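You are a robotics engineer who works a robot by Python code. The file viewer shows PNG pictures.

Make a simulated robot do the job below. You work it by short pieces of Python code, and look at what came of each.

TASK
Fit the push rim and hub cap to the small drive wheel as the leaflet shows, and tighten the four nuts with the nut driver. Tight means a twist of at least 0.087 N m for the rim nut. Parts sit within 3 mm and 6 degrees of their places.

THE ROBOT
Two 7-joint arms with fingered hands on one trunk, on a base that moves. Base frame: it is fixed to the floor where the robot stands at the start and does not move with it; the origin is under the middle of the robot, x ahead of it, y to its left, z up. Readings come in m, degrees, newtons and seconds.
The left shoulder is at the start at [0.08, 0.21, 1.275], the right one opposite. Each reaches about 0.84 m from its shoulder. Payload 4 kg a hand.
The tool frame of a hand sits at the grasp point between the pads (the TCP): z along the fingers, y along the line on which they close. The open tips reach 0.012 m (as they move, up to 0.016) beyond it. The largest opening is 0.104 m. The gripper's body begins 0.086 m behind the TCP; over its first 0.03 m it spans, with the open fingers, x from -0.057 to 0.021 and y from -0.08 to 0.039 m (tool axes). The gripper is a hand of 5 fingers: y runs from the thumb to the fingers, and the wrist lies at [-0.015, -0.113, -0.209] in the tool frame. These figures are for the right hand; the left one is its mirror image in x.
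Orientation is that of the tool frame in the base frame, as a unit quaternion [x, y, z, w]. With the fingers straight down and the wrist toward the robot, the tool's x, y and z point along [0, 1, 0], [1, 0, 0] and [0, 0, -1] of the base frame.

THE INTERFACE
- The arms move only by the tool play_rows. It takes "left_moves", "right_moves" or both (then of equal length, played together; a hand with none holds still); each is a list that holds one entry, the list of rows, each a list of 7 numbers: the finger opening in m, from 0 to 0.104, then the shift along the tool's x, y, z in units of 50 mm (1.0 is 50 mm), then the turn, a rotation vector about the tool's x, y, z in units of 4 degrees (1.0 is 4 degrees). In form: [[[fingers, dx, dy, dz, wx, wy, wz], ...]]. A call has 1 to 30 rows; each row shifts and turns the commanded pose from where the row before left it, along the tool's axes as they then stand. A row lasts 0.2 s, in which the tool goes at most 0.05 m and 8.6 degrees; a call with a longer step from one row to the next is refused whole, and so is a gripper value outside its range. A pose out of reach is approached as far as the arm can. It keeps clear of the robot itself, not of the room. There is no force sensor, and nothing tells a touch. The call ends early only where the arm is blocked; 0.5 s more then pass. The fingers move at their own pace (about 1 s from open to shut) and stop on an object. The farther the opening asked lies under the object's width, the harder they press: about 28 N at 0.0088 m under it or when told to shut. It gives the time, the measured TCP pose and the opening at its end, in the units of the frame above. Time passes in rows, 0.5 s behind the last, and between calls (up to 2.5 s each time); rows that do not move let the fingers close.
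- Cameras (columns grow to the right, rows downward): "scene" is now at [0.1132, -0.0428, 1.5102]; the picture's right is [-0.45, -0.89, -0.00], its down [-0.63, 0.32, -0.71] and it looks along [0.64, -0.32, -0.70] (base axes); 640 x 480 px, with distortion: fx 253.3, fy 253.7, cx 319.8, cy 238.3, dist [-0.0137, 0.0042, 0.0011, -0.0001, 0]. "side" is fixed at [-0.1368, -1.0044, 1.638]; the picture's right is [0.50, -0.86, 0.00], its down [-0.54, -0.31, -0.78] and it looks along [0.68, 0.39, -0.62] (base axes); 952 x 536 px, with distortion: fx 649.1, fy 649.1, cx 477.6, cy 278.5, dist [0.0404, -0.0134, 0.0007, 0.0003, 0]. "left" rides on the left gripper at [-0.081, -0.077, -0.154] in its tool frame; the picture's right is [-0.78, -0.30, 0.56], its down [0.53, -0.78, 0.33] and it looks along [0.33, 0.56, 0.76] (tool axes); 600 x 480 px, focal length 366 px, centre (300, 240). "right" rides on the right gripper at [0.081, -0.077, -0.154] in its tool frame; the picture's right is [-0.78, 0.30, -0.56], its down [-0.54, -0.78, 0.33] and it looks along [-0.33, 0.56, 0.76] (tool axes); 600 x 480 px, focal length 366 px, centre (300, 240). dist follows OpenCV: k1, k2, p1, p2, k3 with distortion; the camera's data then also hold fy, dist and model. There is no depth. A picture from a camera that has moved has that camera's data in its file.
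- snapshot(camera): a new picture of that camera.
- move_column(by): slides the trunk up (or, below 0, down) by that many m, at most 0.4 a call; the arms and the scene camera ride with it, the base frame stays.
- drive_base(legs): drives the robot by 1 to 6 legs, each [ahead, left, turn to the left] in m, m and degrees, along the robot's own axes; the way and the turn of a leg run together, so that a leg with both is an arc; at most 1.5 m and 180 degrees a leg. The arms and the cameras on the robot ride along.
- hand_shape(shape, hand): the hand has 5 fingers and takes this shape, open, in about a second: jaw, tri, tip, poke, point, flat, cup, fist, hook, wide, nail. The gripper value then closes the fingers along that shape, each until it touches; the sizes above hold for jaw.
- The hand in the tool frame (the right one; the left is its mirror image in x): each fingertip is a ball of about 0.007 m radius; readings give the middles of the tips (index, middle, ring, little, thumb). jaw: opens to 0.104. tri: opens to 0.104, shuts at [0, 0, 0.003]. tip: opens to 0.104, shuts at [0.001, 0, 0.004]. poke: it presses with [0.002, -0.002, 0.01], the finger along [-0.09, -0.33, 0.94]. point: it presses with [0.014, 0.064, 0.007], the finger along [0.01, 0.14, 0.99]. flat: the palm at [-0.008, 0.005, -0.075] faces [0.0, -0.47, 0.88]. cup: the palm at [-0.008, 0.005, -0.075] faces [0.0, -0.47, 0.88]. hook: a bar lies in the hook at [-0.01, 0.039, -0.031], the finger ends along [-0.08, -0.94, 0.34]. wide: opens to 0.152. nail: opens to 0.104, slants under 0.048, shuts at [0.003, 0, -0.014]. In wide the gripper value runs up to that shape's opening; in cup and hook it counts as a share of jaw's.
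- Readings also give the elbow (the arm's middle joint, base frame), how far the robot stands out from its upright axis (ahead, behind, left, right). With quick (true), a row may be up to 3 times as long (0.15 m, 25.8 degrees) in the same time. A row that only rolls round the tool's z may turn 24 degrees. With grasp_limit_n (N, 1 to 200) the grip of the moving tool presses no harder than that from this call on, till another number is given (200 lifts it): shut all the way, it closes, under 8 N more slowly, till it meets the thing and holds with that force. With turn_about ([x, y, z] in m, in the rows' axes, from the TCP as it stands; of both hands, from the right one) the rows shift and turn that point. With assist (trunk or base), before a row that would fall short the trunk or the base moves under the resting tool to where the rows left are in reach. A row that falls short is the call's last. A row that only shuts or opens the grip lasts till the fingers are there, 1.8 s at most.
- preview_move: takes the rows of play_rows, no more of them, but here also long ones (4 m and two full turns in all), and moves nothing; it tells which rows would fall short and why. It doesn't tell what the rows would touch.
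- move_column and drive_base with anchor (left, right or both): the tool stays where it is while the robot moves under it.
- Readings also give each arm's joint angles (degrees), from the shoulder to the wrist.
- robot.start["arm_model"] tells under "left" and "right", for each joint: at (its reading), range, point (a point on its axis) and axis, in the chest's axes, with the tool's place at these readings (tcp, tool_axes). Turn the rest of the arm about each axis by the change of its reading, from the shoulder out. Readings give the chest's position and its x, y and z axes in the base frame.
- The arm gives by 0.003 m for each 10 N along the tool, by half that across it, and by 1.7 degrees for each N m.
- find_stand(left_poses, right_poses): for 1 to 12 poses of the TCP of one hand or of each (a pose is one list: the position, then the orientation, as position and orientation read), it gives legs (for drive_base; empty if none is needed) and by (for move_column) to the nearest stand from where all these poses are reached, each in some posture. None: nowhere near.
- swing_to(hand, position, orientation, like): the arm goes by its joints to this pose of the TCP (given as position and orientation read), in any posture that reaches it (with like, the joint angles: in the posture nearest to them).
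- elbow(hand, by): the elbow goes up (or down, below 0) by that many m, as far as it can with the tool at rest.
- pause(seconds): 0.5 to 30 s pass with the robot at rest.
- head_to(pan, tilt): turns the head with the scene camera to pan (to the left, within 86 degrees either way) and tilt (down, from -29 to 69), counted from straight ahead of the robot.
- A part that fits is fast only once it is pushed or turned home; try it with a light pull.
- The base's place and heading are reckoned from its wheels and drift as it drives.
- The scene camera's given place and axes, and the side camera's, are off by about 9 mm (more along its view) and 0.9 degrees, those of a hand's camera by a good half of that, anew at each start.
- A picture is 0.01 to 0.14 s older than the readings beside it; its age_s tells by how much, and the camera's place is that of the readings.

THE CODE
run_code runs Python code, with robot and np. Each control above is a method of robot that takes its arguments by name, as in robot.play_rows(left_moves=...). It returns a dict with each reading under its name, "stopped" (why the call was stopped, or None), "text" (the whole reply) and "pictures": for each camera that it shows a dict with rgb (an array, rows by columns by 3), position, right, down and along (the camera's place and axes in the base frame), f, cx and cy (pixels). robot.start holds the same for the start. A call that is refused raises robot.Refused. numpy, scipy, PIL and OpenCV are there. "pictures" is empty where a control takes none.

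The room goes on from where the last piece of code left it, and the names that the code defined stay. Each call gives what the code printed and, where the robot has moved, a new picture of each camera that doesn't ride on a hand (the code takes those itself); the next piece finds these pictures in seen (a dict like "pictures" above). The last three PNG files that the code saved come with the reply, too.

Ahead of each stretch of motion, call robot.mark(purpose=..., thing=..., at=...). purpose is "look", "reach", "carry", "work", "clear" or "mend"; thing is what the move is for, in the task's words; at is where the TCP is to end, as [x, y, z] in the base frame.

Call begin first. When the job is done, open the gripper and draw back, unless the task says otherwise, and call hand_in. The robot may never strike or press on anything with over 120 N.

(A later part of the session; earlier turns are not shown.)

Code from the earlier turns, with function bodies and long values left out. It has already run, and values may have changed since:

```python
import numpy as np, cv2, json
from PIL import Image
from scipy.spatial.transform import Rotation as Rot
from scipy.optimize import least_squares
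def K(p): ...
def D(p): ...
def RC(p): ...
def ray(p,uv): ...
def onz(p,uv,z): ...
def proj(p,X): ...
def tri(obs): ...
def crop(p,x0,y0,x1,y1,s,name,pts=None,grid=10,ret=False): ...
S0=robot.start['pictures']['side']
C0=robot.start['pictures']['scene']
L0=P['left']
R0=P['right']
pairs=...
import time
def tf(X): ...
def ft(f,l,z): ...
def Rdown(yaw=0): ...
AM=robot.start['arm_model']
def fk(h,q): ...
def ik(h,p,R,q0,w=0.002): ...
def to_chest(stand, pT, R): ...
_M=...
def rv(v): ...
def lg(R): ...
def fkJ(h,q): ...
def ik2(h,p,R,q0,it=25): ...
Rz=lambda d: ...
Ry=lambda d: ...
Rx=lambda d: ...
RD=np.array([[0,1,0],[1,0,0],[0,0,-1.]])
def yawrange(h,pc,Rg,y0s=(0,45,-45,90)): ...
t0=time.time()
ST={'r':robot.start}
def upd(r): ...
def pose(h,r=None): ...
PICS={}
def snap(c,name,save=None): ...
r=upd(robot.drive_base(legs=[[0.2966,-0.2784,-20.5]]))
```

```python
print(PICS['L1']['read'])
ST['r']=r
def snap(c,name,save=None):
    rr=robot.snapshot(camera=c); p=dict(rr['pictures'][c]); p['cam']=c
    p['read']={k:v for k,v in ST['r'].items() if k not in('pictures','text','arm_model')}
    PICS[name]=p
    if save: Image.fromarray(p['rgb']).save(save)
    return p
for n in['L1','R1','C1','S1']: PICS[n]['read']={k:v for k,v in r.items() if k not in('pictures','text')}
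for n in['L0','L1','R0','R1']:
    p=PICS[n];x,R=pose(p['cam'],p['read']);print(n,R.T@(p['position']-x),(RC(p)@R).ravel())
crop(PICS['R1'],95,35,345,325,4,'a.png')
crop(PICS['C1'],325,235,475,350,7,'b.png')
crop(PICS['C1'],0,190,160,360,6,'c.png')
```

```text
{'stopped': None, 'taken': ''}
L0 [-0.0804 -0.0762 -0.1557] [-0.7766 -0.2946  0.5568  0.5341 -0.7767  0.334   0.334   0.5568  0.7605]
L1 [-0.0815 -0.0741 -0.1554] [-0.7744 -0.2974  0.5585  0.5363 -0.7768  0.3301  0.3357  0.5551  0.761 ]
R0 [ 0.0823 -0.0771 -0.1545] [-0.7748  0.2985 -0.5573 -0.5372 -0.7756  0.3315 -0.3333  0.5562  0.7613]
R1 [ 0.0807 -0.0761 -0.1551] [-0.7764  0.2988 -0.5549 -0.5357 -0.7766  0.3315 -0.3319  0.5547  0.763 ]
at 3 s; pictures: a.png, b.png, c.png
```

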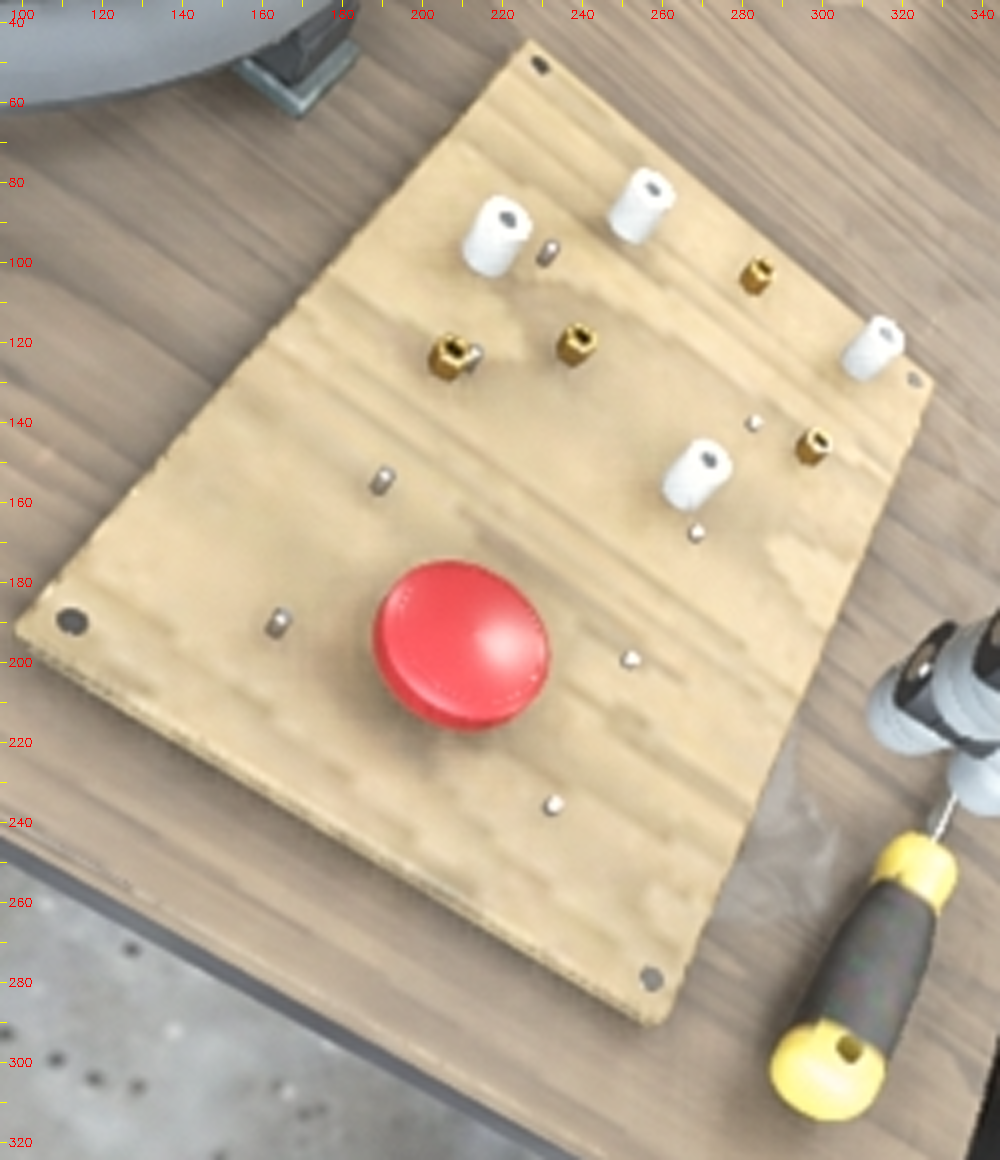

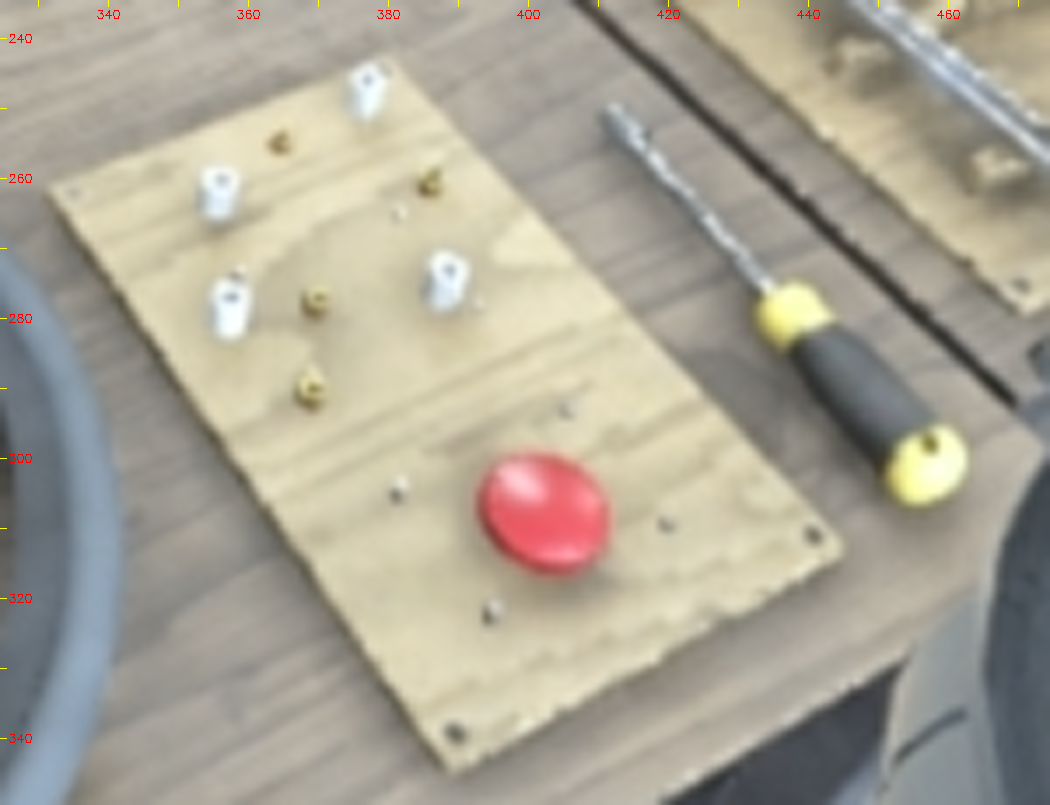

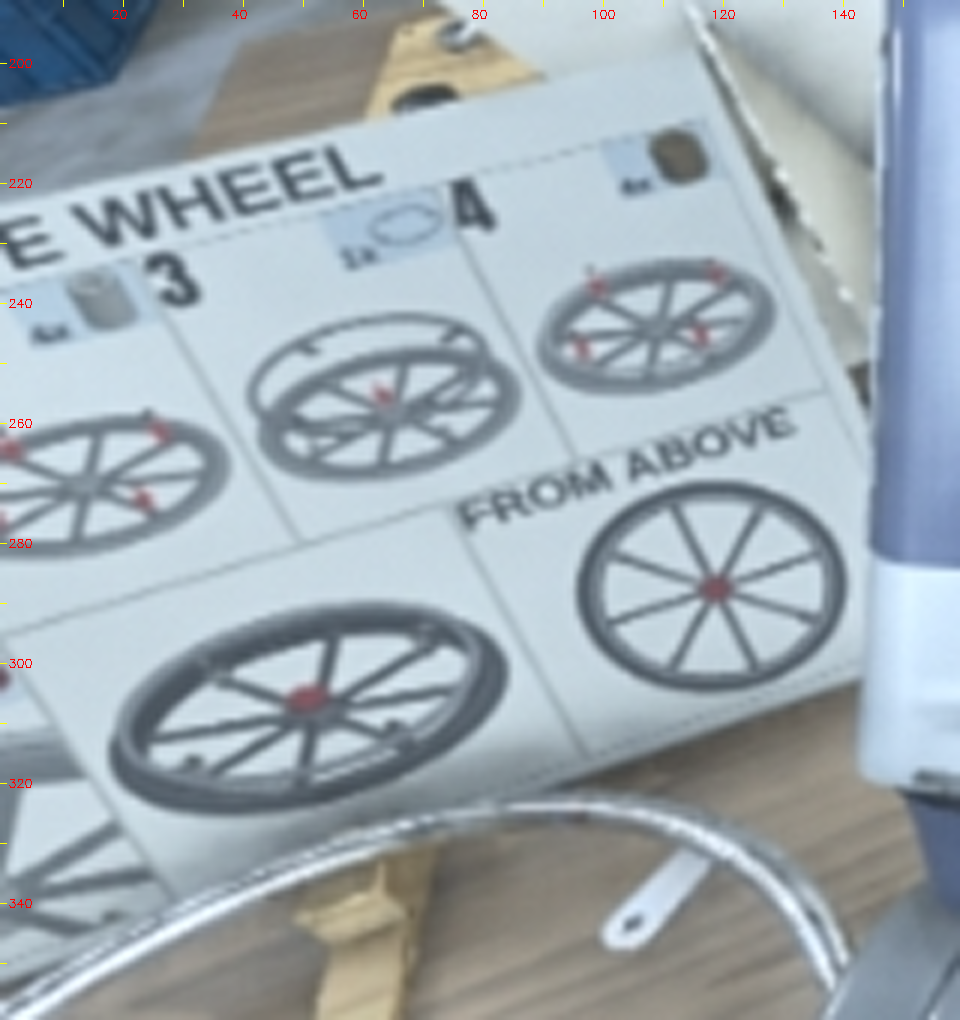

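```python
def gray(p): return p['rgb'].astype(float).mean(2)
def blob(p,uv,r,sign=-1,frac=.5):
    g=gray(p)*sign; s=8; u,v=uv
    for it in range(3):
        xs=np.arange(-r,r+1e-6,1/4); X,Y=np.meshgrid(u+xs,v+xs)
        w=cv2.remap(g.astype(np.float32),X.astype(np.float32),Y.astype(np.float32),cv2.INTER_CUBIC,borderMode=cv2.BORDER_REPLICATE)
        rr=np.hypot(X-u,Y-v); bg=np.median(w[(rr>r*.8)&(rr<=r)]); pk=w[rr<r*.7].max()
        ww=np.clip(w-(bg+frac*.7*(pk-bg)),0,(pk-bg)*.35)*(rr<=r)
        if ww.sum()==0: break
        u,v=(ww*X).sum()/ww.sum(),(ww*Y).sum()/ww.sum()
    return np.array([u,v])
OBS={}  # (pic,name)->(uv,sigma)
def add(pic,name,uv,r=0,sign=-1,sig=.35):
    uv=np.array(uv,float)
    if r: uv=blob(PICS[pic],uv,r,sign)
    OBS[(pic,name)]=(uv,sig); return uv
for pic in['S0','S1']:
    for k in['sp1','sp2','sp3','sp4']: add(pic,k,pairs[k][0],3)
    add(pic,'b1',(632.5,362.5),4);add(pic,'b3',(727,432),4);add(pic,'hub',(492.3,274.5),4.5)
    for k in['n1','n2','n3','n4']: add(pic,k,pairs[k][0],2.8,sig=.5)
    for k in['stud++','stud+-','stud--','stud-+']: add(pic,k,np.array(pairs[k][0])+[0,.4],sig=.7)
    for k in['bolt1','bolt2','bolt3']: add(pic,k,pairs[k][0],4,1,.5)
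add('S0','b2',(497.7,453.8),4);add('S0','bolt4',pairs['bolt4'][0],4,1,.5)
for k,a in [('h++',(364,155)),('h+-',(416,192.6)),('h--',(325,227.8)),('h-+',(276.8,184.3))]: add('S0',k,a,2.5)
for k,a in [('h++',(304,127.5)),('h-+',(305,245))]: add('L0',k,a,3.5)
add('L0','h+-',(434.3,71),sig=.7);add('L0','h--',(461,206),sig=.7)
for k in pairs:
    if k not in('hubhole','cap','sock'): add('C0',k,pairs[k][1],sig=.7)
add('C0','hub',(370,212),2.5,sig=.5);add('C0','b4',(515,255.5),2.5,sig=.5)
for k,a in [('stud++',(369.5,11.3)),('stud+-',(440.7,112.2)),('stud-+',(300.7,32.8))]: add('R0',k,a,sig=.8)
add('R0','hub',(372,85),sig=.7);add('R0','bolt1',(313,47.5),sig=.7)
for k,a,rr in [('sp1',(221,88.8),3.5),('sp2',(257.3,81.3),3),('sp3',(315.3,117.5),2.8),('sp4',(271.2,148.8),3.3),('b1',(229.2,50.3),4),('b2',(112.4,189.3),6),('b3',(322.7,129),3),('b4',(256.8,278.8),5)]: add('R1',k,a,rr)
for k,a in [('n1',(207.6,121)),('n2',(239.3,118.2)),('n3',(284.4,101)),('n4',(298.6,143.8))]: add('R1',k,a,3,sig=.5)
add('R1','dh',(306.5,296),sig=.6)
for k,a,rr in [('sp1',(357.2,276.6),2),('sp2',(355.8,260),2),('sp3',(376.7,245.5),2),('sp4',(388.3,272.8),2),('b2',(389.3,339),3),('b4',(440.4,310.7),3)]: add('C1',k,a,rr)
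add('C1','dh',(457,297.5),sig=.5);add('C1','h+-',(104.5,342.8),2.5)
add('C1','hub',(257,305),3);add('L1','hub',(459.5,380),7)
crop(PICS['C1'],190,235,350,420,5,'a.png')
crop(PICS['L1'],300,200,540,440,4,'b.png')
```

```text
at 3 s; pictures: a.png, b.png
```

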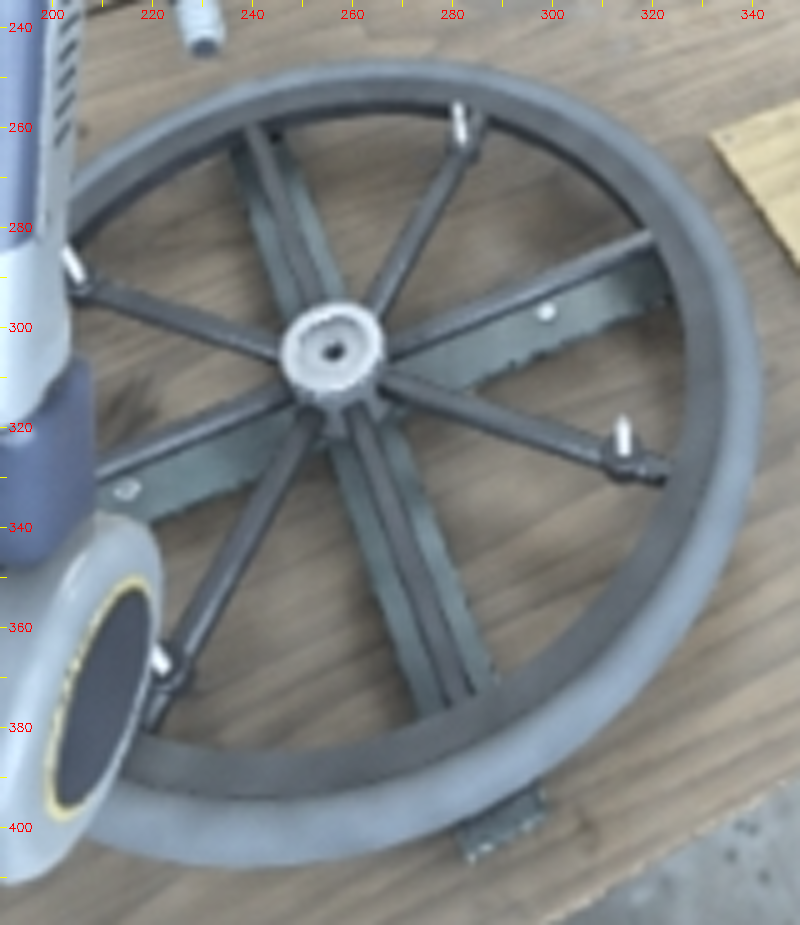

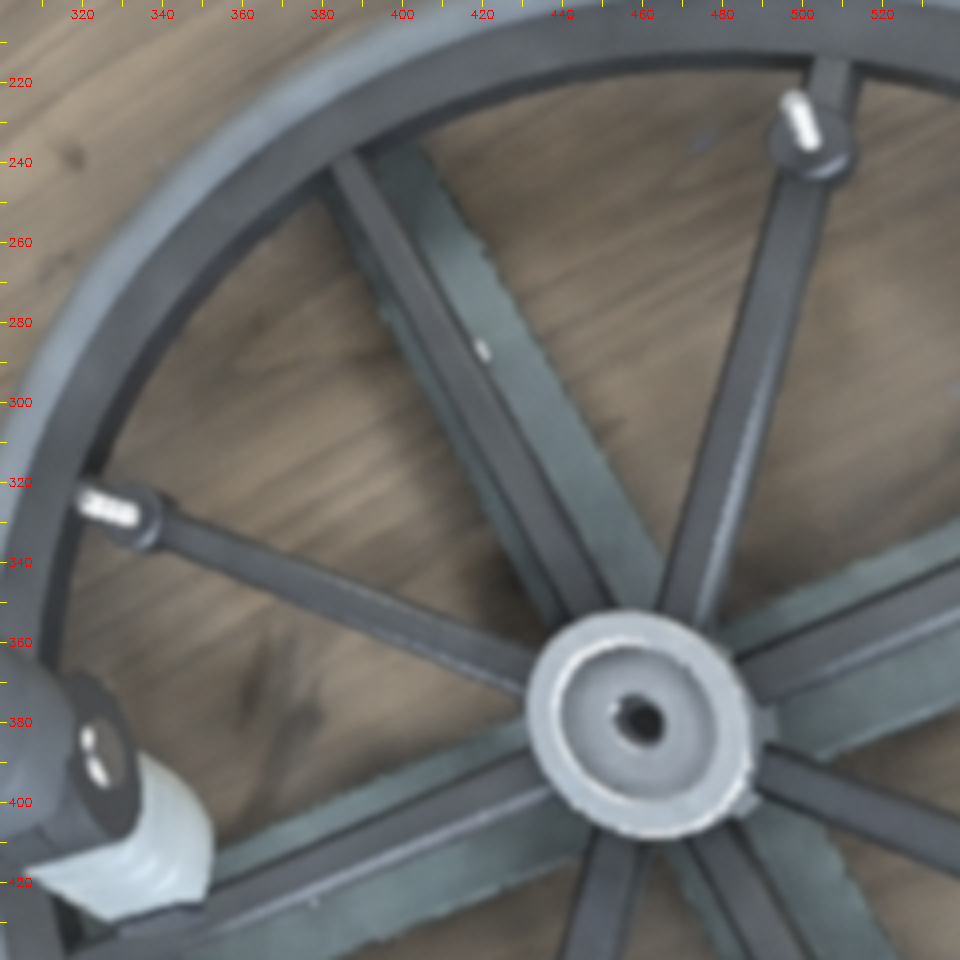

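```python
add('L1','stud++',(321.3,324.3),sig=.6);add('L1','stud+-',(497.3,224.2),sig=.6);add('L1','hub',(459,379.5),9,sig=.6)
add('C1','stud+-',(280.8,255.6),sig=.5);add('C1','stud--',(313.7,318.6),sig=.5);add('C1','stud++',(202.5,284.2),sig=.7)
add('C1','hub',(256,304.4),3);add('C1','bolt3',(298.3,296.5),3,1);add('C1','bolt1',(214.2,332),sig=.5)
CAMS=['scene','side','left','right'];CAL={c:np.zeros(6) for c in CAMS};ODO=np.zeros(3);PN={};PTS={}
def truecam(pic,cal=None,odo=None,pn=None):
    p=PICS[pic];cal=CAL[p['cam']] if cal is None else cal;odo=ODO if odo is None else odo
    pn=PN.get(pic,np.zeros(6)) if pn is None else pn
    if '_R' not in p: p['_R']=RC(p).T
    R=p['_R'];t=np.array(p['position'],float)
    t=t+R@cal[:3]+pn[:3];R=rv(pn[3:])@R@rv(cal[3:])
    if pic in('C0','L0','R0'):
        Q=rv([0,0,odo[2]]);R=Q@R;t=Q@t+[odo[0],odo[1],0]
    return t,R
def TC(pic):
    t,R=truecam(pic);p=dict(PICS[pic]);p.update(position=t,right=R[:,0],down=R[:,1],along=R[:,2]);return p
PRI=[] # extra priors: functions of the point dict
def BA(psig=(.0003,.0006),verbose=True,skip=()):
    global ODO
    obs={k:v for k,v in OBS.items() if k[0] not in skip}
    cnt={}
    for (pic,n) in obs: cnt.setdefault(n,[]).append(pic)
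    names=[n for n in cnt if len(set(cnt[n])-{'S0'})>=2 or (len(cnt[n])>=2 and not set(cnt[n])<={'S0','S1'})]
    pics=sorted({pic for (pic,n) in obs if n in names})
    for n in names:
        if n not in PTS: PTS[n]=tri([(TC(pic),obs[(pic,n)][0]) for pic in cnt[n]])[0]
    und={}
    for pic in pics:
        ns=[n for n in names if (pic,n) in obs];p=PICS[pic]
        uv=cv2.undistortPoints(np.array([[obs[(pic,n)][0]] for n in ns]),K(p),D(p))[:,0]
        und[pic]=(np.array([names.index(n) for n in ns]),uv,np.array([obs[(pic,n)][1] for n in ns]),ns)
    x0=np.r_[np.concatenate([CAL[c] for c in CAMS]),ODO,np.concatenate([PN.get(p,np.zeros(6)) for p in pics]),np.concatenate([PTS[n] for n in names])]
    o=27+6*len(pics)
    def f(x,det=False):
        X=x[o:].reshape(-1,3);res=[];dd={}
        for i,pic in enumerate(pics):
            c=PICS[pic]['cam'];ci=CAMS.index(c);pn=x[27+6*i:33+6*i]
            t,R=truecam(pic,x[6*ci:6*ci+6],x[24:27],pn)
            idx,uv,sg,ns=und[pic];Y=(X[idx]-t)@R;e=(Y[:,:2]/Y[:,2:]-uv)*PICS[pic]['f'];dd[pic]=(ns,e)
            e=e/sg[:,None];e=e/(1+(e**2).sum(1,keepdims=True)/9)**.25
            res.append(e.ravel());k=.05 if c=='side' else 1
            res.append(np.r_[pn[:3]/psig[0],pn[3:]/psig[1]]/k)
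        for ci,c in enumerate(CAMS):
            s=(.006,.01) if ci<2 else (.0035,.006)
            res.append(np.r_[x[6*ci:6*ci+3]/s[0],x[6*ci+3:6*ci+6]/s[1]])
        res.append(x[24:27]/[.004,.004,.006])
        Xd=dict(zip(names,X))
        for g in PRI: res.append(np.atleast_1d(g(Xd,{c:x[6*i:6*i+6] for i,c in enumerate(CAMS)})))
        return dd if det else np.concatenate(res)
    s=least_squares(f,x0,x_scale=.001,max_nfev=30);x=s.x
    for i,c in enumerate(CAMS): CAL[c]=x[6*i:6*i+6]
    ODO=x[24:27]
    for i,p in enumerate(pics): PN[p]=x[27+6*i:33+6*i]
    for n,X in zip(names,x[o:].reshape(-1,3)): PTS[n]=X
    sd=np.sqrt(np.diag(np.linalg.inv(s.jac.T@s.jac)))
    print('cost',round(s.cost,1),'dof',len(s.fun)-len(x))
    for i,c in enumerate(CAMS): print(c,np.round(CAL[c][:3]*1e3,1),np.round(np.degrees(CAL[c][3:]),2),'sd',np.round(sd[6*i:6*i+3]*1e3,1),np.round(np.degrees(sd[6*i+3:6*i+6]),2))
    dd=f(x,True)
    for pic in pics:
        ns,e=dd[pic];bad=[(n,np.round(v,1).tolist()) for n,v in zip(ns,e) if np.linalg.norm(v)>2.5*obs[(pic,n)][1]]
        if verbose or bad: print(pic,'rms %.2f'%np.sqrt((e**2).mean()),np.round(PN[pic][:3]*1e3,1),np.round(np.degrees(PN[pic][3:]),2),bad)
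    if verbose:
        for j,n in enumerate(names): print(n,tf(PTS[n]),np.round(sd[o+3*j:o+3*j+3]*1e3,1))
def level(ns,s): 
    def g(X,c): z=np.array([X[n][2] for n in ns if n in X]);return (z-z.mean())/s
    return g
STUDS=['stud++','stud+-','stud--','stud-+']
PRI+=[level(['sp1','sp2','sp3','sp4'],.0003),level(['b1','b2','b3','b4'],.0003),level(STUDS,.0004),level(['h++','h+-','h--','h-+'],.0005),level(['n1','n2','n3','n4'],.0004)]
BA();print(ODO)
```

```text
cost 35.6 dof 144
scene [-1.2  5.4 -0.3] [0.41 0.51 0.27] sd [3.3 3.5 2.9] [0.22 0.19 0.18]
side [ 2.1 -2.1 -0.9] [ 0.32 -0.05 -0.23] sd [3.6 3.5 4.3] [0.16 0.19 0.16]
left [-0.5 -0.5 -1.6] [-0.06  0.21 -0.04] sd [2.8 2.7 2.8] [0.24 0.28 0.21]
right [-0.1  0.2  1.4] [ 0.21 -0.    0.07] sd [2.6 2.5 2.4] [0.2  0.19 0.19]
C0 rms 0.57 [0. 0. 0.] [-0.   -0.01  0.  ] [('b4', [-2.6, 1.4])]
C1 rms 0.64 [-0. -0. -0.] [ 0.    0.01 -0.01] [('sp3', [1.8, 2.8])]
L0 rms 0.23 [-0.  0. -0.] [-0.    0.01  0.  ] []
L1 rms 0.18 [ 0. -0.  0.] [-0. -0. -0.] []
R0 rms 0.40 [ 0.  -0.   0.1] [-0.   -0.01 -0.01] []
R1 rms 0.10 [-0.   0.  -0.1] [0.01 0.   0.01] []
S0 rms 0.14 [ 0. -0.  0.] [-0. -0. -0.] []
S1 rms 0.13 [-0.  0. -0.] [0. 0. 0.] []
sp1 [ 0.816  -0.5814  0.8771] [3.1 2.6 3.8]
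sp2 [ 0.8749 -0.6138  0.8771] [3.4 2.8 3.8]
sp3 [ 0.8969 -0.7144  0.8771] [3.4 3.1 3.8]
sp4 [ 0.7841 -0.6765  0.8771] [2.9 2.7 3.8]
b1 [ 0.9145 -0.557   0.8569] [3.8 2.8 3.9]
b3 [ 0.9124 -0.7393  0.8569] [3.5 3.2 3.9]
hub [ 0.8445 -0.2746  0.9069] [3.5 2.8 3.6]
n1 [ 0.7654 -0.5907  0.8666] [3.  2.6 3.9]
n2 [ 0.8047 -0.6209  0.8666] [3.2 2.7 3.9]
n3 [ 0.8939 -0.6627  0.8666] [3.5 2.9 3.9]
n4 [ 0.8377 -0.7112  0.8666] [3.2 3.  3.9]
stud++ [ 0.9613 -0.1599  0.9279] [4.4 3.3 3.6]
stud+- [ 0.9596 -0.3901  0.9278] [3.8 2.8 3.6]
stud-- [ 0.7276 -0.3884  0.9279] [3.  2.6 3.6]
stud-+ [ 0.7293 -0.1576  0.9278] [3.5 3.2 3.6]
bolt1 [ 0.8474 -0.1518  0.8582] [4.1 3.2 4. ]
bolt2 [ 0.9665 -0.2754  0.8595] [5.  3.2 4.6]
bolt3 [ 0.844  -0.3955  0.8591] [3.5 2.7 4. ]
b2 [ 0.6195 -0.5547  0.8569] [2.6 2.4 3.9]
bolt4 [ 0.7244 -0.2724  0.8581] [3.7 3.1 4.3]
h++ [0.9316 0.3258 0.8796] [6.3 5.4 4.1]
h+- [0.9288 0.0946 0.8797] [5.2 4.2 4. ]
h-- [0.6979 0.0963 0.8798] [4.2 4.2 4. ]
h-+ [0.6997 0.3273 0.8797] [5.  5.6 4.1]
b4 [ 0.6181 -0.7376  0.8569] [2.6 2.7 3.9]
dh [ 0.6231 -0.7968  0.8764] [2.9 4.3 5.8]
[ 0.0008 -0.0004  0.0006]
at 3 s; pictures: none, as the robot has not moved
```

```python
OBS.pop(('C1','sp3'));OBS.pop(('C0','b4'))
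CIT={'right':[],'left':[]}
def log_cit(p):
    x,R=pose(p['cam'],p['read']);CIT[p['cam']].append((R.T@(p['position']-x),R.T@RC(p).T))
for n in['L0','L1','R0','R1']: log_cit(PICS[n])
def cit(h):
    a=CIT['right']+[(t*[-1,1,1],np.diag([-1,1,1.])@R@np.diag([-1,1,1.])) for t,R in CIT['left']]
    t=np.mean([x[0] for x in a],0);R=Rot.from_matrix([x[1] for x in a]).mean().as_matrix()
    return (t,R) if h=='right' else (t*[-1,1,1],np.diag([-1,1,1.])@R@np.diag([-1,1,1.]))
def toolof(p):
    t,R=cit(p['cam']);Rt=RC(p).T@R.T;return np.array(p['position'])-Rt@t,Rt
CMD={h:toolof(PICS[n]) for h,n in(('left','L1'),('right','R1'))};GR={'left':.104,'right':.104}
def showpose(x,R):
    E=Rot.from_matrix(R@Rdown(0).T).as_euler('ZYX',degrees=True)
    return 'tf %s yaw/tilts %s'%(np.round(tf(x),4),np.round(E,2))
def path(start,wps,g0,v=.04,w=7.5,n=None,about=None):
    """smooth path through waypoints (x,R,grip); returns poses, one a row"""
    from scipy.interpolate import PchipInterpolator
    ab=np.zeros(3) if about is None else np.array(about)
    Pn=[(start[0],start[1],g0)]+list(wps)
    xs=np.array([p[0]+p[1]@ab for p in Pn]);gs=np.array([p[2] for p in Pn])
    rvs=[lg(Pn[i+1][1]@Pn[i][1].T) for i in range(len(Pn)-1)]
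    d=np.array([max(np.linalg.norm(Pn[i+1][0]-Pn[i][0])/v,np.degrees(np.linalg.norm(rvs[i]))/w,.3) for i in range(len(rvs))])
    s=np.r_[0,np.cumsum(d)];fx=PchipInterpolator(s,np.array([tf(x) for x in xs]))
    N=n or max(1,int(np.ceil(s[-1]+(1 if s[-1]>2.5 else 0))))
    wt=np.ones(N)
    if N>=4: wt[0]=wt[-1]=.5
    ts=np.cumsum(wt)/wt.sum()*s[-1];out=[]
    for t in ts:
        i=min(np.searchsorted(s,t,side='left')-1,len(rvs)-1);i=max(i,0);a=(t-s[i])/d[i]
        R=rv(rvs[i]*a)@Pn[i][1];out.append((ft(*fx(t))-R@ab,R,float(np.interp(t,s,gs))))
    return out
def rows_of(start,poses):
    x,R=start;rows=[]
    for x2,R2,g in poses:
        rows.append([float(np.clip(g,0,.152))]+(R.T@(x2-x)/.05).tolist()+(np.degrees(lg(R.T@R2))/4).tolist());x,R=x2,R2
    return rows
def play(poses,preview=False,**kw):
    a={h+'_moves':[rows_of(CMD[h],ps)] for h,ps in poses.items()}
    if preview: return robot.preview_move(**a)['text']
    r=upd(robot.play_rows(**a,**kw))
    for h,ps in poses.items():
        CMD[h]=ps[-1][:2];GR[h]=ps[-1][2];x,R=pose(h)
        print(h,'t',r['t'],showpose(x,R),'err',np.round((tf(x)-tf(CMD[h][0]))*1e3,1),'w',r[h+'_width'],'stop',r['stopped'])
    return r
def go(preview=False,v=.04,w=7.5,about=None,**kw):
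    hs={h:kw.pop(h) for h in('left','right') if h in kw}
    n=max(len(path(CMD[h],wp,GR[h],v,w,about=about)) for h,wp in hs.items())
    return play({h:path(CMD[h],wp,GR[h],v,w,n,about) for h,wp in hs.items()},preview,**kw)
def hsnap(h,name,save=None):
    p=snap(h,name,save);log_cit(p);x,R=toolof(p)
    print(name,'cam-derived',showpose(x,R),'vs cmd',np.round((tf(x)-tf(CMD[h][0]))*1e3,1),np.round(np.degrees(lg(R@CMD[h][1].T)),2));return p
robot.mark(purpose='reach',thing='spacer',at=(PTS['sp4']+[0,0,-.003]).tolist())
r=upd(robot.hand_shape(shape='tri',hand='right'));print(r['text'])
hsnap('right','R2','a.png');print(PICS['R2']['position'],PICS['R1']['position'])
```

```text
t: 4.0
left_position: [0.7238, -0.5555, 1.17]
left_orientation: [0.822, 0.569, 0.0, -0.001]
left_width: 0.1034
left_shape: jaw
left_fingertips: [[-0.0064, 0.0585, 0.0026], [0.0104, 0.059, 0.0044], [0.028, 0.0599, 0.0002], [0.0434, 0.0574, -0.0191], [-0.0001, -0.0591, 0.0015]]
left_joint angles: [-31.6, 63.9, -5.2, 80.9, -17.0, -112.5, 24.1]
left_elbow: [0.5509, -0.3615, 1.1235]
right_position: [0.2295, -0.82, 1.0798]
right_orientation: [0.823, 0.568, 0.0, -0.001]
right_width: 0.1022
right_shape: tri
right_fingertips: [[0.0089, 0.0584, 0.0025], [-0.009, 0.0588, 0.0039], [-0.0254, -0.0073, -0.0533], [-0.0361, -0.0088, -0.0568], [0.0006, -0.0596, 0.0008]]
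right_joint angles: [-35.0, -56.2, 118.7, 118.2, 92.2, -98.4, -33.2]
right_elbow: [0.0, -0.5921, 1.1009]
trunk travel left (down, up): [-0.65, 0.19]
robot x, y, heading: [0.2396, -0.3272, -20.7]
stands out: [0.613, 0.27, 0.297, 0.532]
chest position: [0.2411, -0.326, 1.2752]
chest axes: [[0.9359, -0.3524, -0.0013], [0.3524, 0.9359, 0.0015], [0.0007, -0.0019, 1.0]]
head pan, tilt: [-26.5, 44.7]
R2 cam-derived tf [ 0.5018 -0.6878  1.0795] yaw/tilts [-0.26  0.09  0.19] vs cmd [0.1 0.1 0. ] [-0.04 -0.03 -0.03]
[ 0.1871 -0.7177  1.235 ] [ 0.1871 -0.7178  1.2351]
at 4 s; pictures: scene, side, a.png
```

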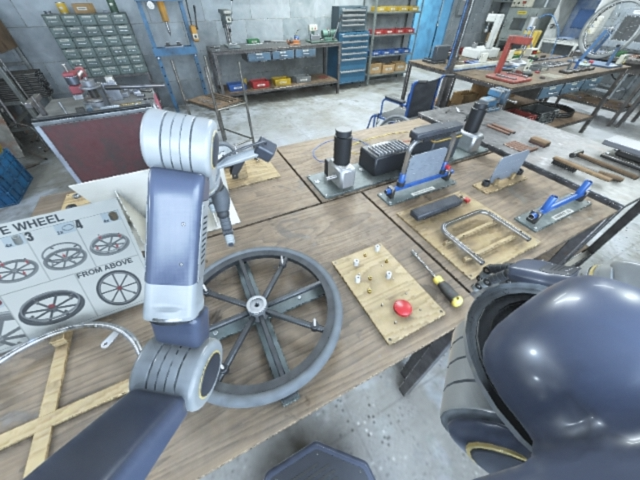

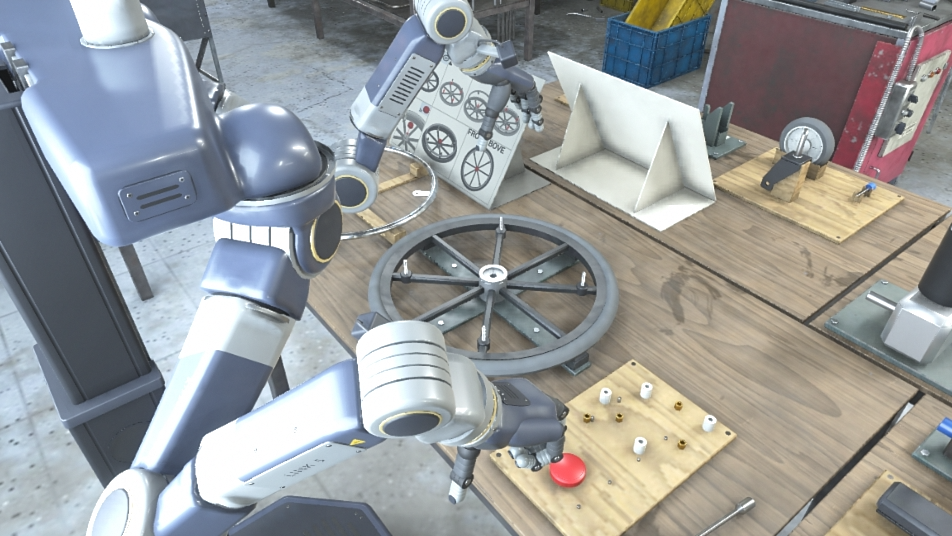

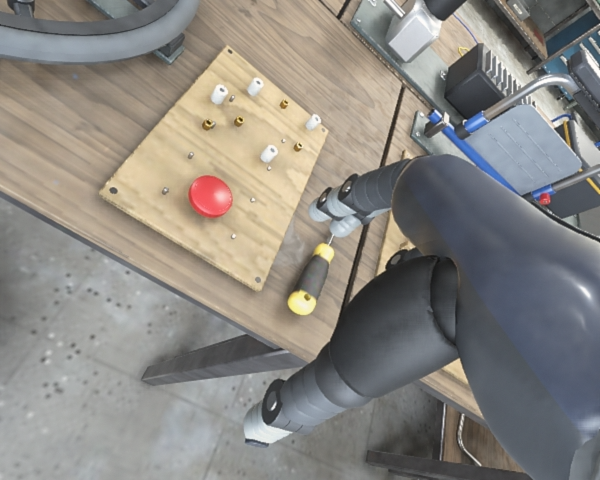

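```python
def virt(h,x,R):
    t,Rc=cit(h);c=CAL[h];Rw=R@Rc;pos=x+R@t+Rw@c[:3];Rw=Rw@rv(c[3:])
    return dict(position=pos,right=Rw[:,0],down=Rw[:,1],along=Rw[:,2],f=366.3,cx=300.,cy=240.)
for pT,yaw,tl in[((.78,.03,1.04),-75,25),((.80,.02,1.03),-80,20),((.78,.02,1.02),-70,25),((.76,.03,1.02),-60,25)]:
    R=Rdown(yaw)@Rx(-tl);x=ft(*pT);v=virt('left',x,R)
    print(pT,yaw,tl,'z',tf(R[:,2]),'cam',tf(v['position']),np.round(proj(v,[PTS[s] for s in STUDS])).tolist())
LW=(ft(.78,.02,1.02),Rdown(-70)@Rx(-25),.045)
print(go(preview=True,left=[(ft(.84,-.08,1.10),Rdown(-35)@Rx(-12),.07),LW],right=[(ft(.70,-.68,.99),Rdown(0),.06)]))
```

```text
(0.78, 0.03, 1.04) -75 25 z [ 0.1094 -0.4082 -0.9063] cam [0.6661 0.1397 1.1499] [[272.0, 274.0], [302.0, 174.0], [429.0, 97.0], [448.0, 198.0]]
(0.8, 0.02, 1.03) -80 20 z [ 0.0594 -0.3368 -0.9397] cam [0.6979 0.1293 1.1513] [[256.0, 270.0], [275.0, 165.0], [402.0, 78.0], [438.0, 176.0]]
(0.78, 0.02, 1.02) -70 25 z [ 0.1445 -0.3971 -0.9063] cam [0.657  0.1194 1.1299] [[272.0, 258.0], [312.0, 154.0], [449.0, 74.0], [458.0, 185.0]]
(0.76, 0.03, 1.02) -60 25 z [ 0.2113 -0.366  -0.9063] cam [0.6216 0.1065 1.1299] [[290.0, 230.0], [343.0, 126.0], [492.0, 49.0], [472.0, 178.0]]
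every row is in reach
left fingertips at the last pose, as now bent (base frame): [[0.731, -0.308, 1.041], [0.748, -0.309, 1.041], [0.765, -0.308, 1.045], [0.78, -0.298, 1.061], [0.738, -0.201, 0.993]]
right fingertips at the last pose, as now bent (base frame): [[0.475, -0.893, 0.989], [0.47, -0.91, 0.988], [0.402, -0.902, 1.045], [0.397, -0.912, 1.049], [0.362, -0.86, 0.99]]
at 4 s; pictures: scene, side
```

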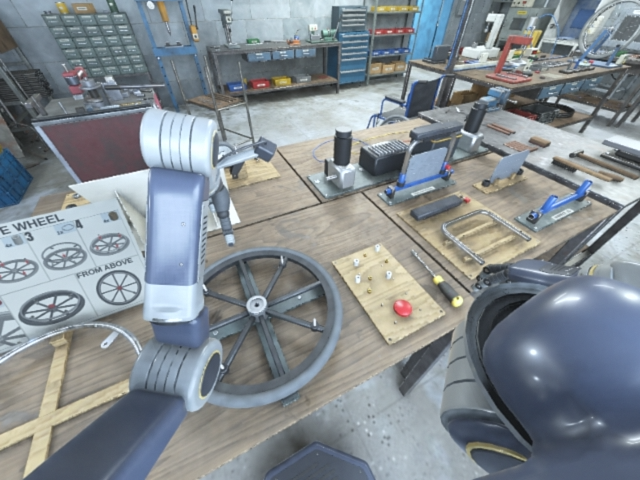

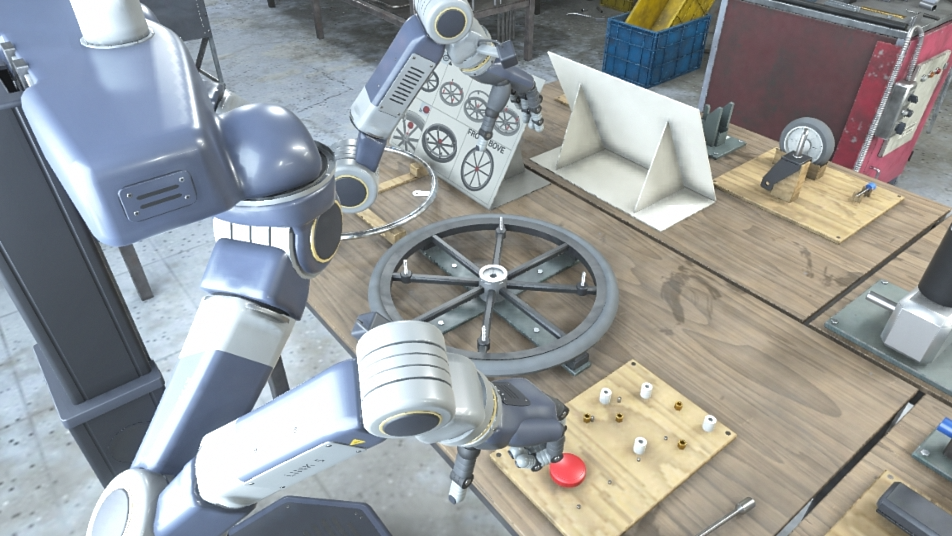

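```python
best=[]
for f_ in(.76,.78,.80,.82):
  for z_ in(1.02,1.05):
    for yaw in range(-70,-35,5):
      for tl in(15,20,25,30,35):
        R=Rdown(yaw)@Rx(-tl);uv=proj(virt('left',ft(f_,.02,z_),R),[PTS[s] for s in STUDS])
        m=min(uv[0,0]-330,570-uv[:,0].max(),uv[:,1].min()-50,max(uv[1,0]-330,130-uv[1,1]))
        if m>0: best.append((yaw,-round(m),f_,z_,tl))
print(sorted(best)[:8])
yaw,_,f_,z_,tl=sorted(best)[0]
LW=(ft(f_,.02,z_),Rdown(yaw)@Rx(-tl),.05)
robot.mark(purpose='reach',thing='spacer',at=(PTS['sp4']+[0,0,-.003]).tolist())
go(left=[LW],right=[(ft(.71,-.68,.985),Rdown(-12),.06)])
hsnap('right','R3','a.png');hsnap('left','L3','b.png');snap('scene','C3');
```

```text
[(-70, -1, 0.82, 1.05, 35), (-65, -4, 0.82, 1.05, 30), (-65, -2, 0.82, 1.05, 35), (-65, -1, 0.8, 1.05, 35), (-60, -4, 0.8, 1.05, 30), (-60, -3, 0.78, 1.05, 35), (-60, -3, 0.8, 1.05, 35), (-60, 0, 0.8, 1.02, 35)]
left t 7.6 tf [0.8187 0.0172 1.0485] yaw/tilts [-65.82 -32.51 -13.8 ] err [-1.3 -2.8 -1.5] w 0.0504 stop None
right t 7.6 tf [ 0.7111 -0.6798  0.9866] yaw/tilts [-11.86   0.     0.  ] err [1.1 0.2 1.6] w 0.0599 stop None
R3 cam-derived tf [ 0.709  -0.6797  0.9861] yaw/tilts [-11.87   0.07  -0.01] vs cmd [-1.   0.3  1.1] [0.   0.07 0.13]
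L3 cam-derived tf [0.8194 0.0191 1.0484] yaw/tilts [-65.8  -32.59 -13.95] vs cmd [-0.6 -0.9 -1.6] [-0.15  0.09  0.08]
at 8 s; pictures: scene, side, a.png, b.png
```

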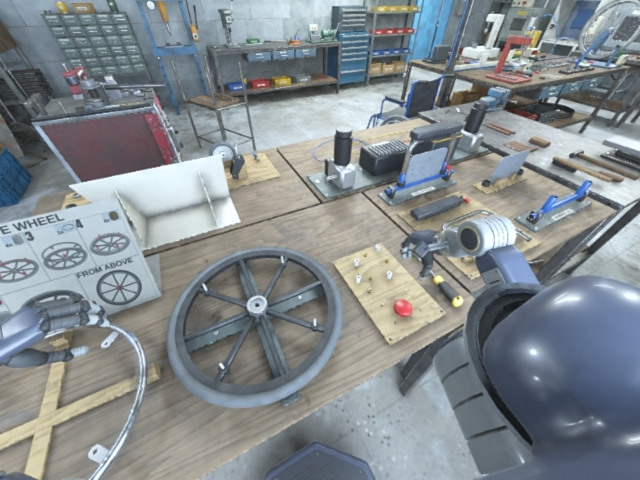

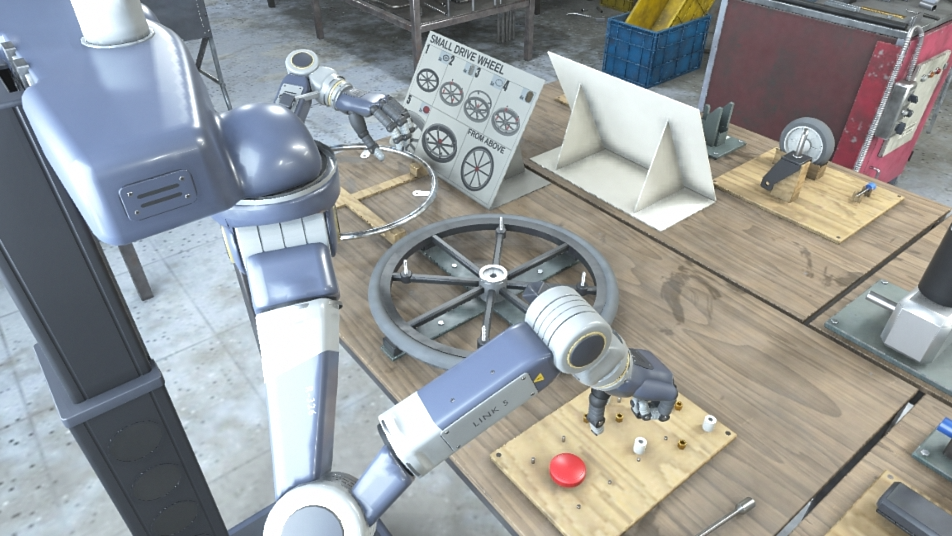

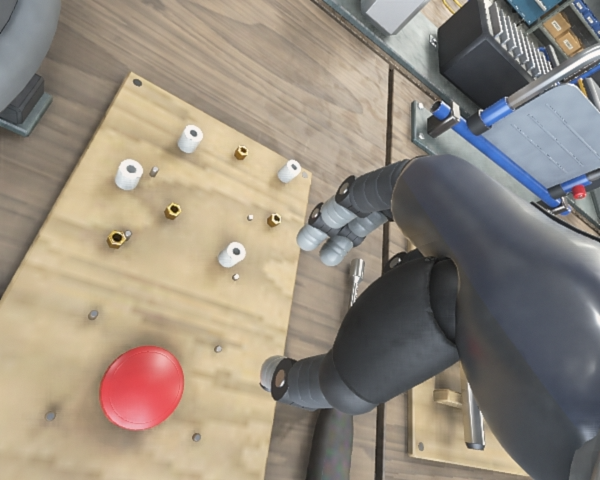

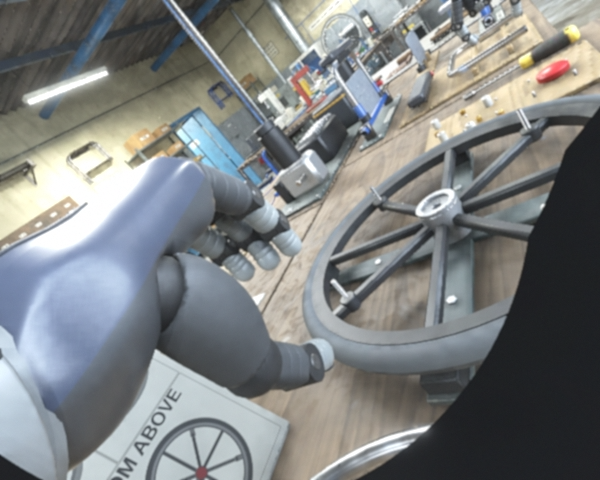

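```python
print(ST['r']['left_joint angles'],tf(ST['r']['left_elbow']),ST['r']['right_joint angles'])
RAD={'sp':.0033,'n':.003,'b':.0042,'hu':.0045,'h':.0035}
def auto(pic,names,sig=.3,off=(0,0),k=1.9):
    p=TC(pic);out=[]
    for n in names:
        uv=proj(p,PTS[n])[0]+off;d=(PTS[n]-p['position'])@p['along']
        rad=[v for kk,v in RAD.items() if n.startswith(kk)][0]*p['f']/d
        u2=add(pic,n,uv,max(2.2,rad*k if n[0]!='n' else rad*1.45),1 if n.startswith('bolt') else -1,sig*(1.7 if n[0]=='n' else 1));out.append(u2)
        print(n,np.round(u2,1),np.round(u2-uv,1),end='; ')
    print();return np.array(out)
u=auto('R3',['sp1','sp2','sp3','sp4','n1','n2','n3','n4','b1'])
crop(PICS['R3'],95,65,320,295,4,'a.png',u)
p=TC('L3');u=proj(p,[PTS[n] for n in STUDS+['hub','bolt1','bolt2']]);print(u)
crop(p,310,90,560,330,4,'b.png',u)
p=TC('C3');u=proj(p,[PTS[n] for n in STUDS+['hub','bolt1','bolt3','h--','h+-']]);print(u)
crop(p,80,240,340,470,4,'c.png',u)
```

```text
[25.6, 33.9, 13.7, 81.1, 72.4, -115.2, -71.3] [0.5541 0.0528 1.0154] [-70.5, -48.1, 102.3, 110.4, 51.8, -75.4, 0.0]
sp1 [130.8 168.8] [-0.1  3.5]; sp2 [193.2 132.8] [0.4 2.7]; sp3 [295.9 163.1] [ 3.8 -0.4]; sp4 [236.  251.1] [1.1 3.9]; n1 [116.7 237.1] [0.2 4.8]; n2 [174.  208.8] [0.7 4.1]; n3 [243.  149.8] [1.  2.8]; n4 [276.3 218. ] [1.6 3.2]; b1 [138.   80.7] [0.9 1.4]; 
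[[329.6496 293.0731]
 [368.9617 195.1695]
 [518.804  118.3181]
 [543.6957 221.3591]
 [435.1404 215.983 ]
 [447.8985 314.9574]
 [375.6091 270.4646]]
[[202.6457 283.7958]
 [281.0848 255.7991]
 [314.3192 318.7628]
 [219.0372 362.7179]
 [256.8286 304.5446]
 [214.8868 332.0228]
 [299.2836 296.7938]
 [ 94.3214 450.84  ]
 [105.3687 343.21  ]]
at 8 s; pictures: a.png, b.png, c.png
```

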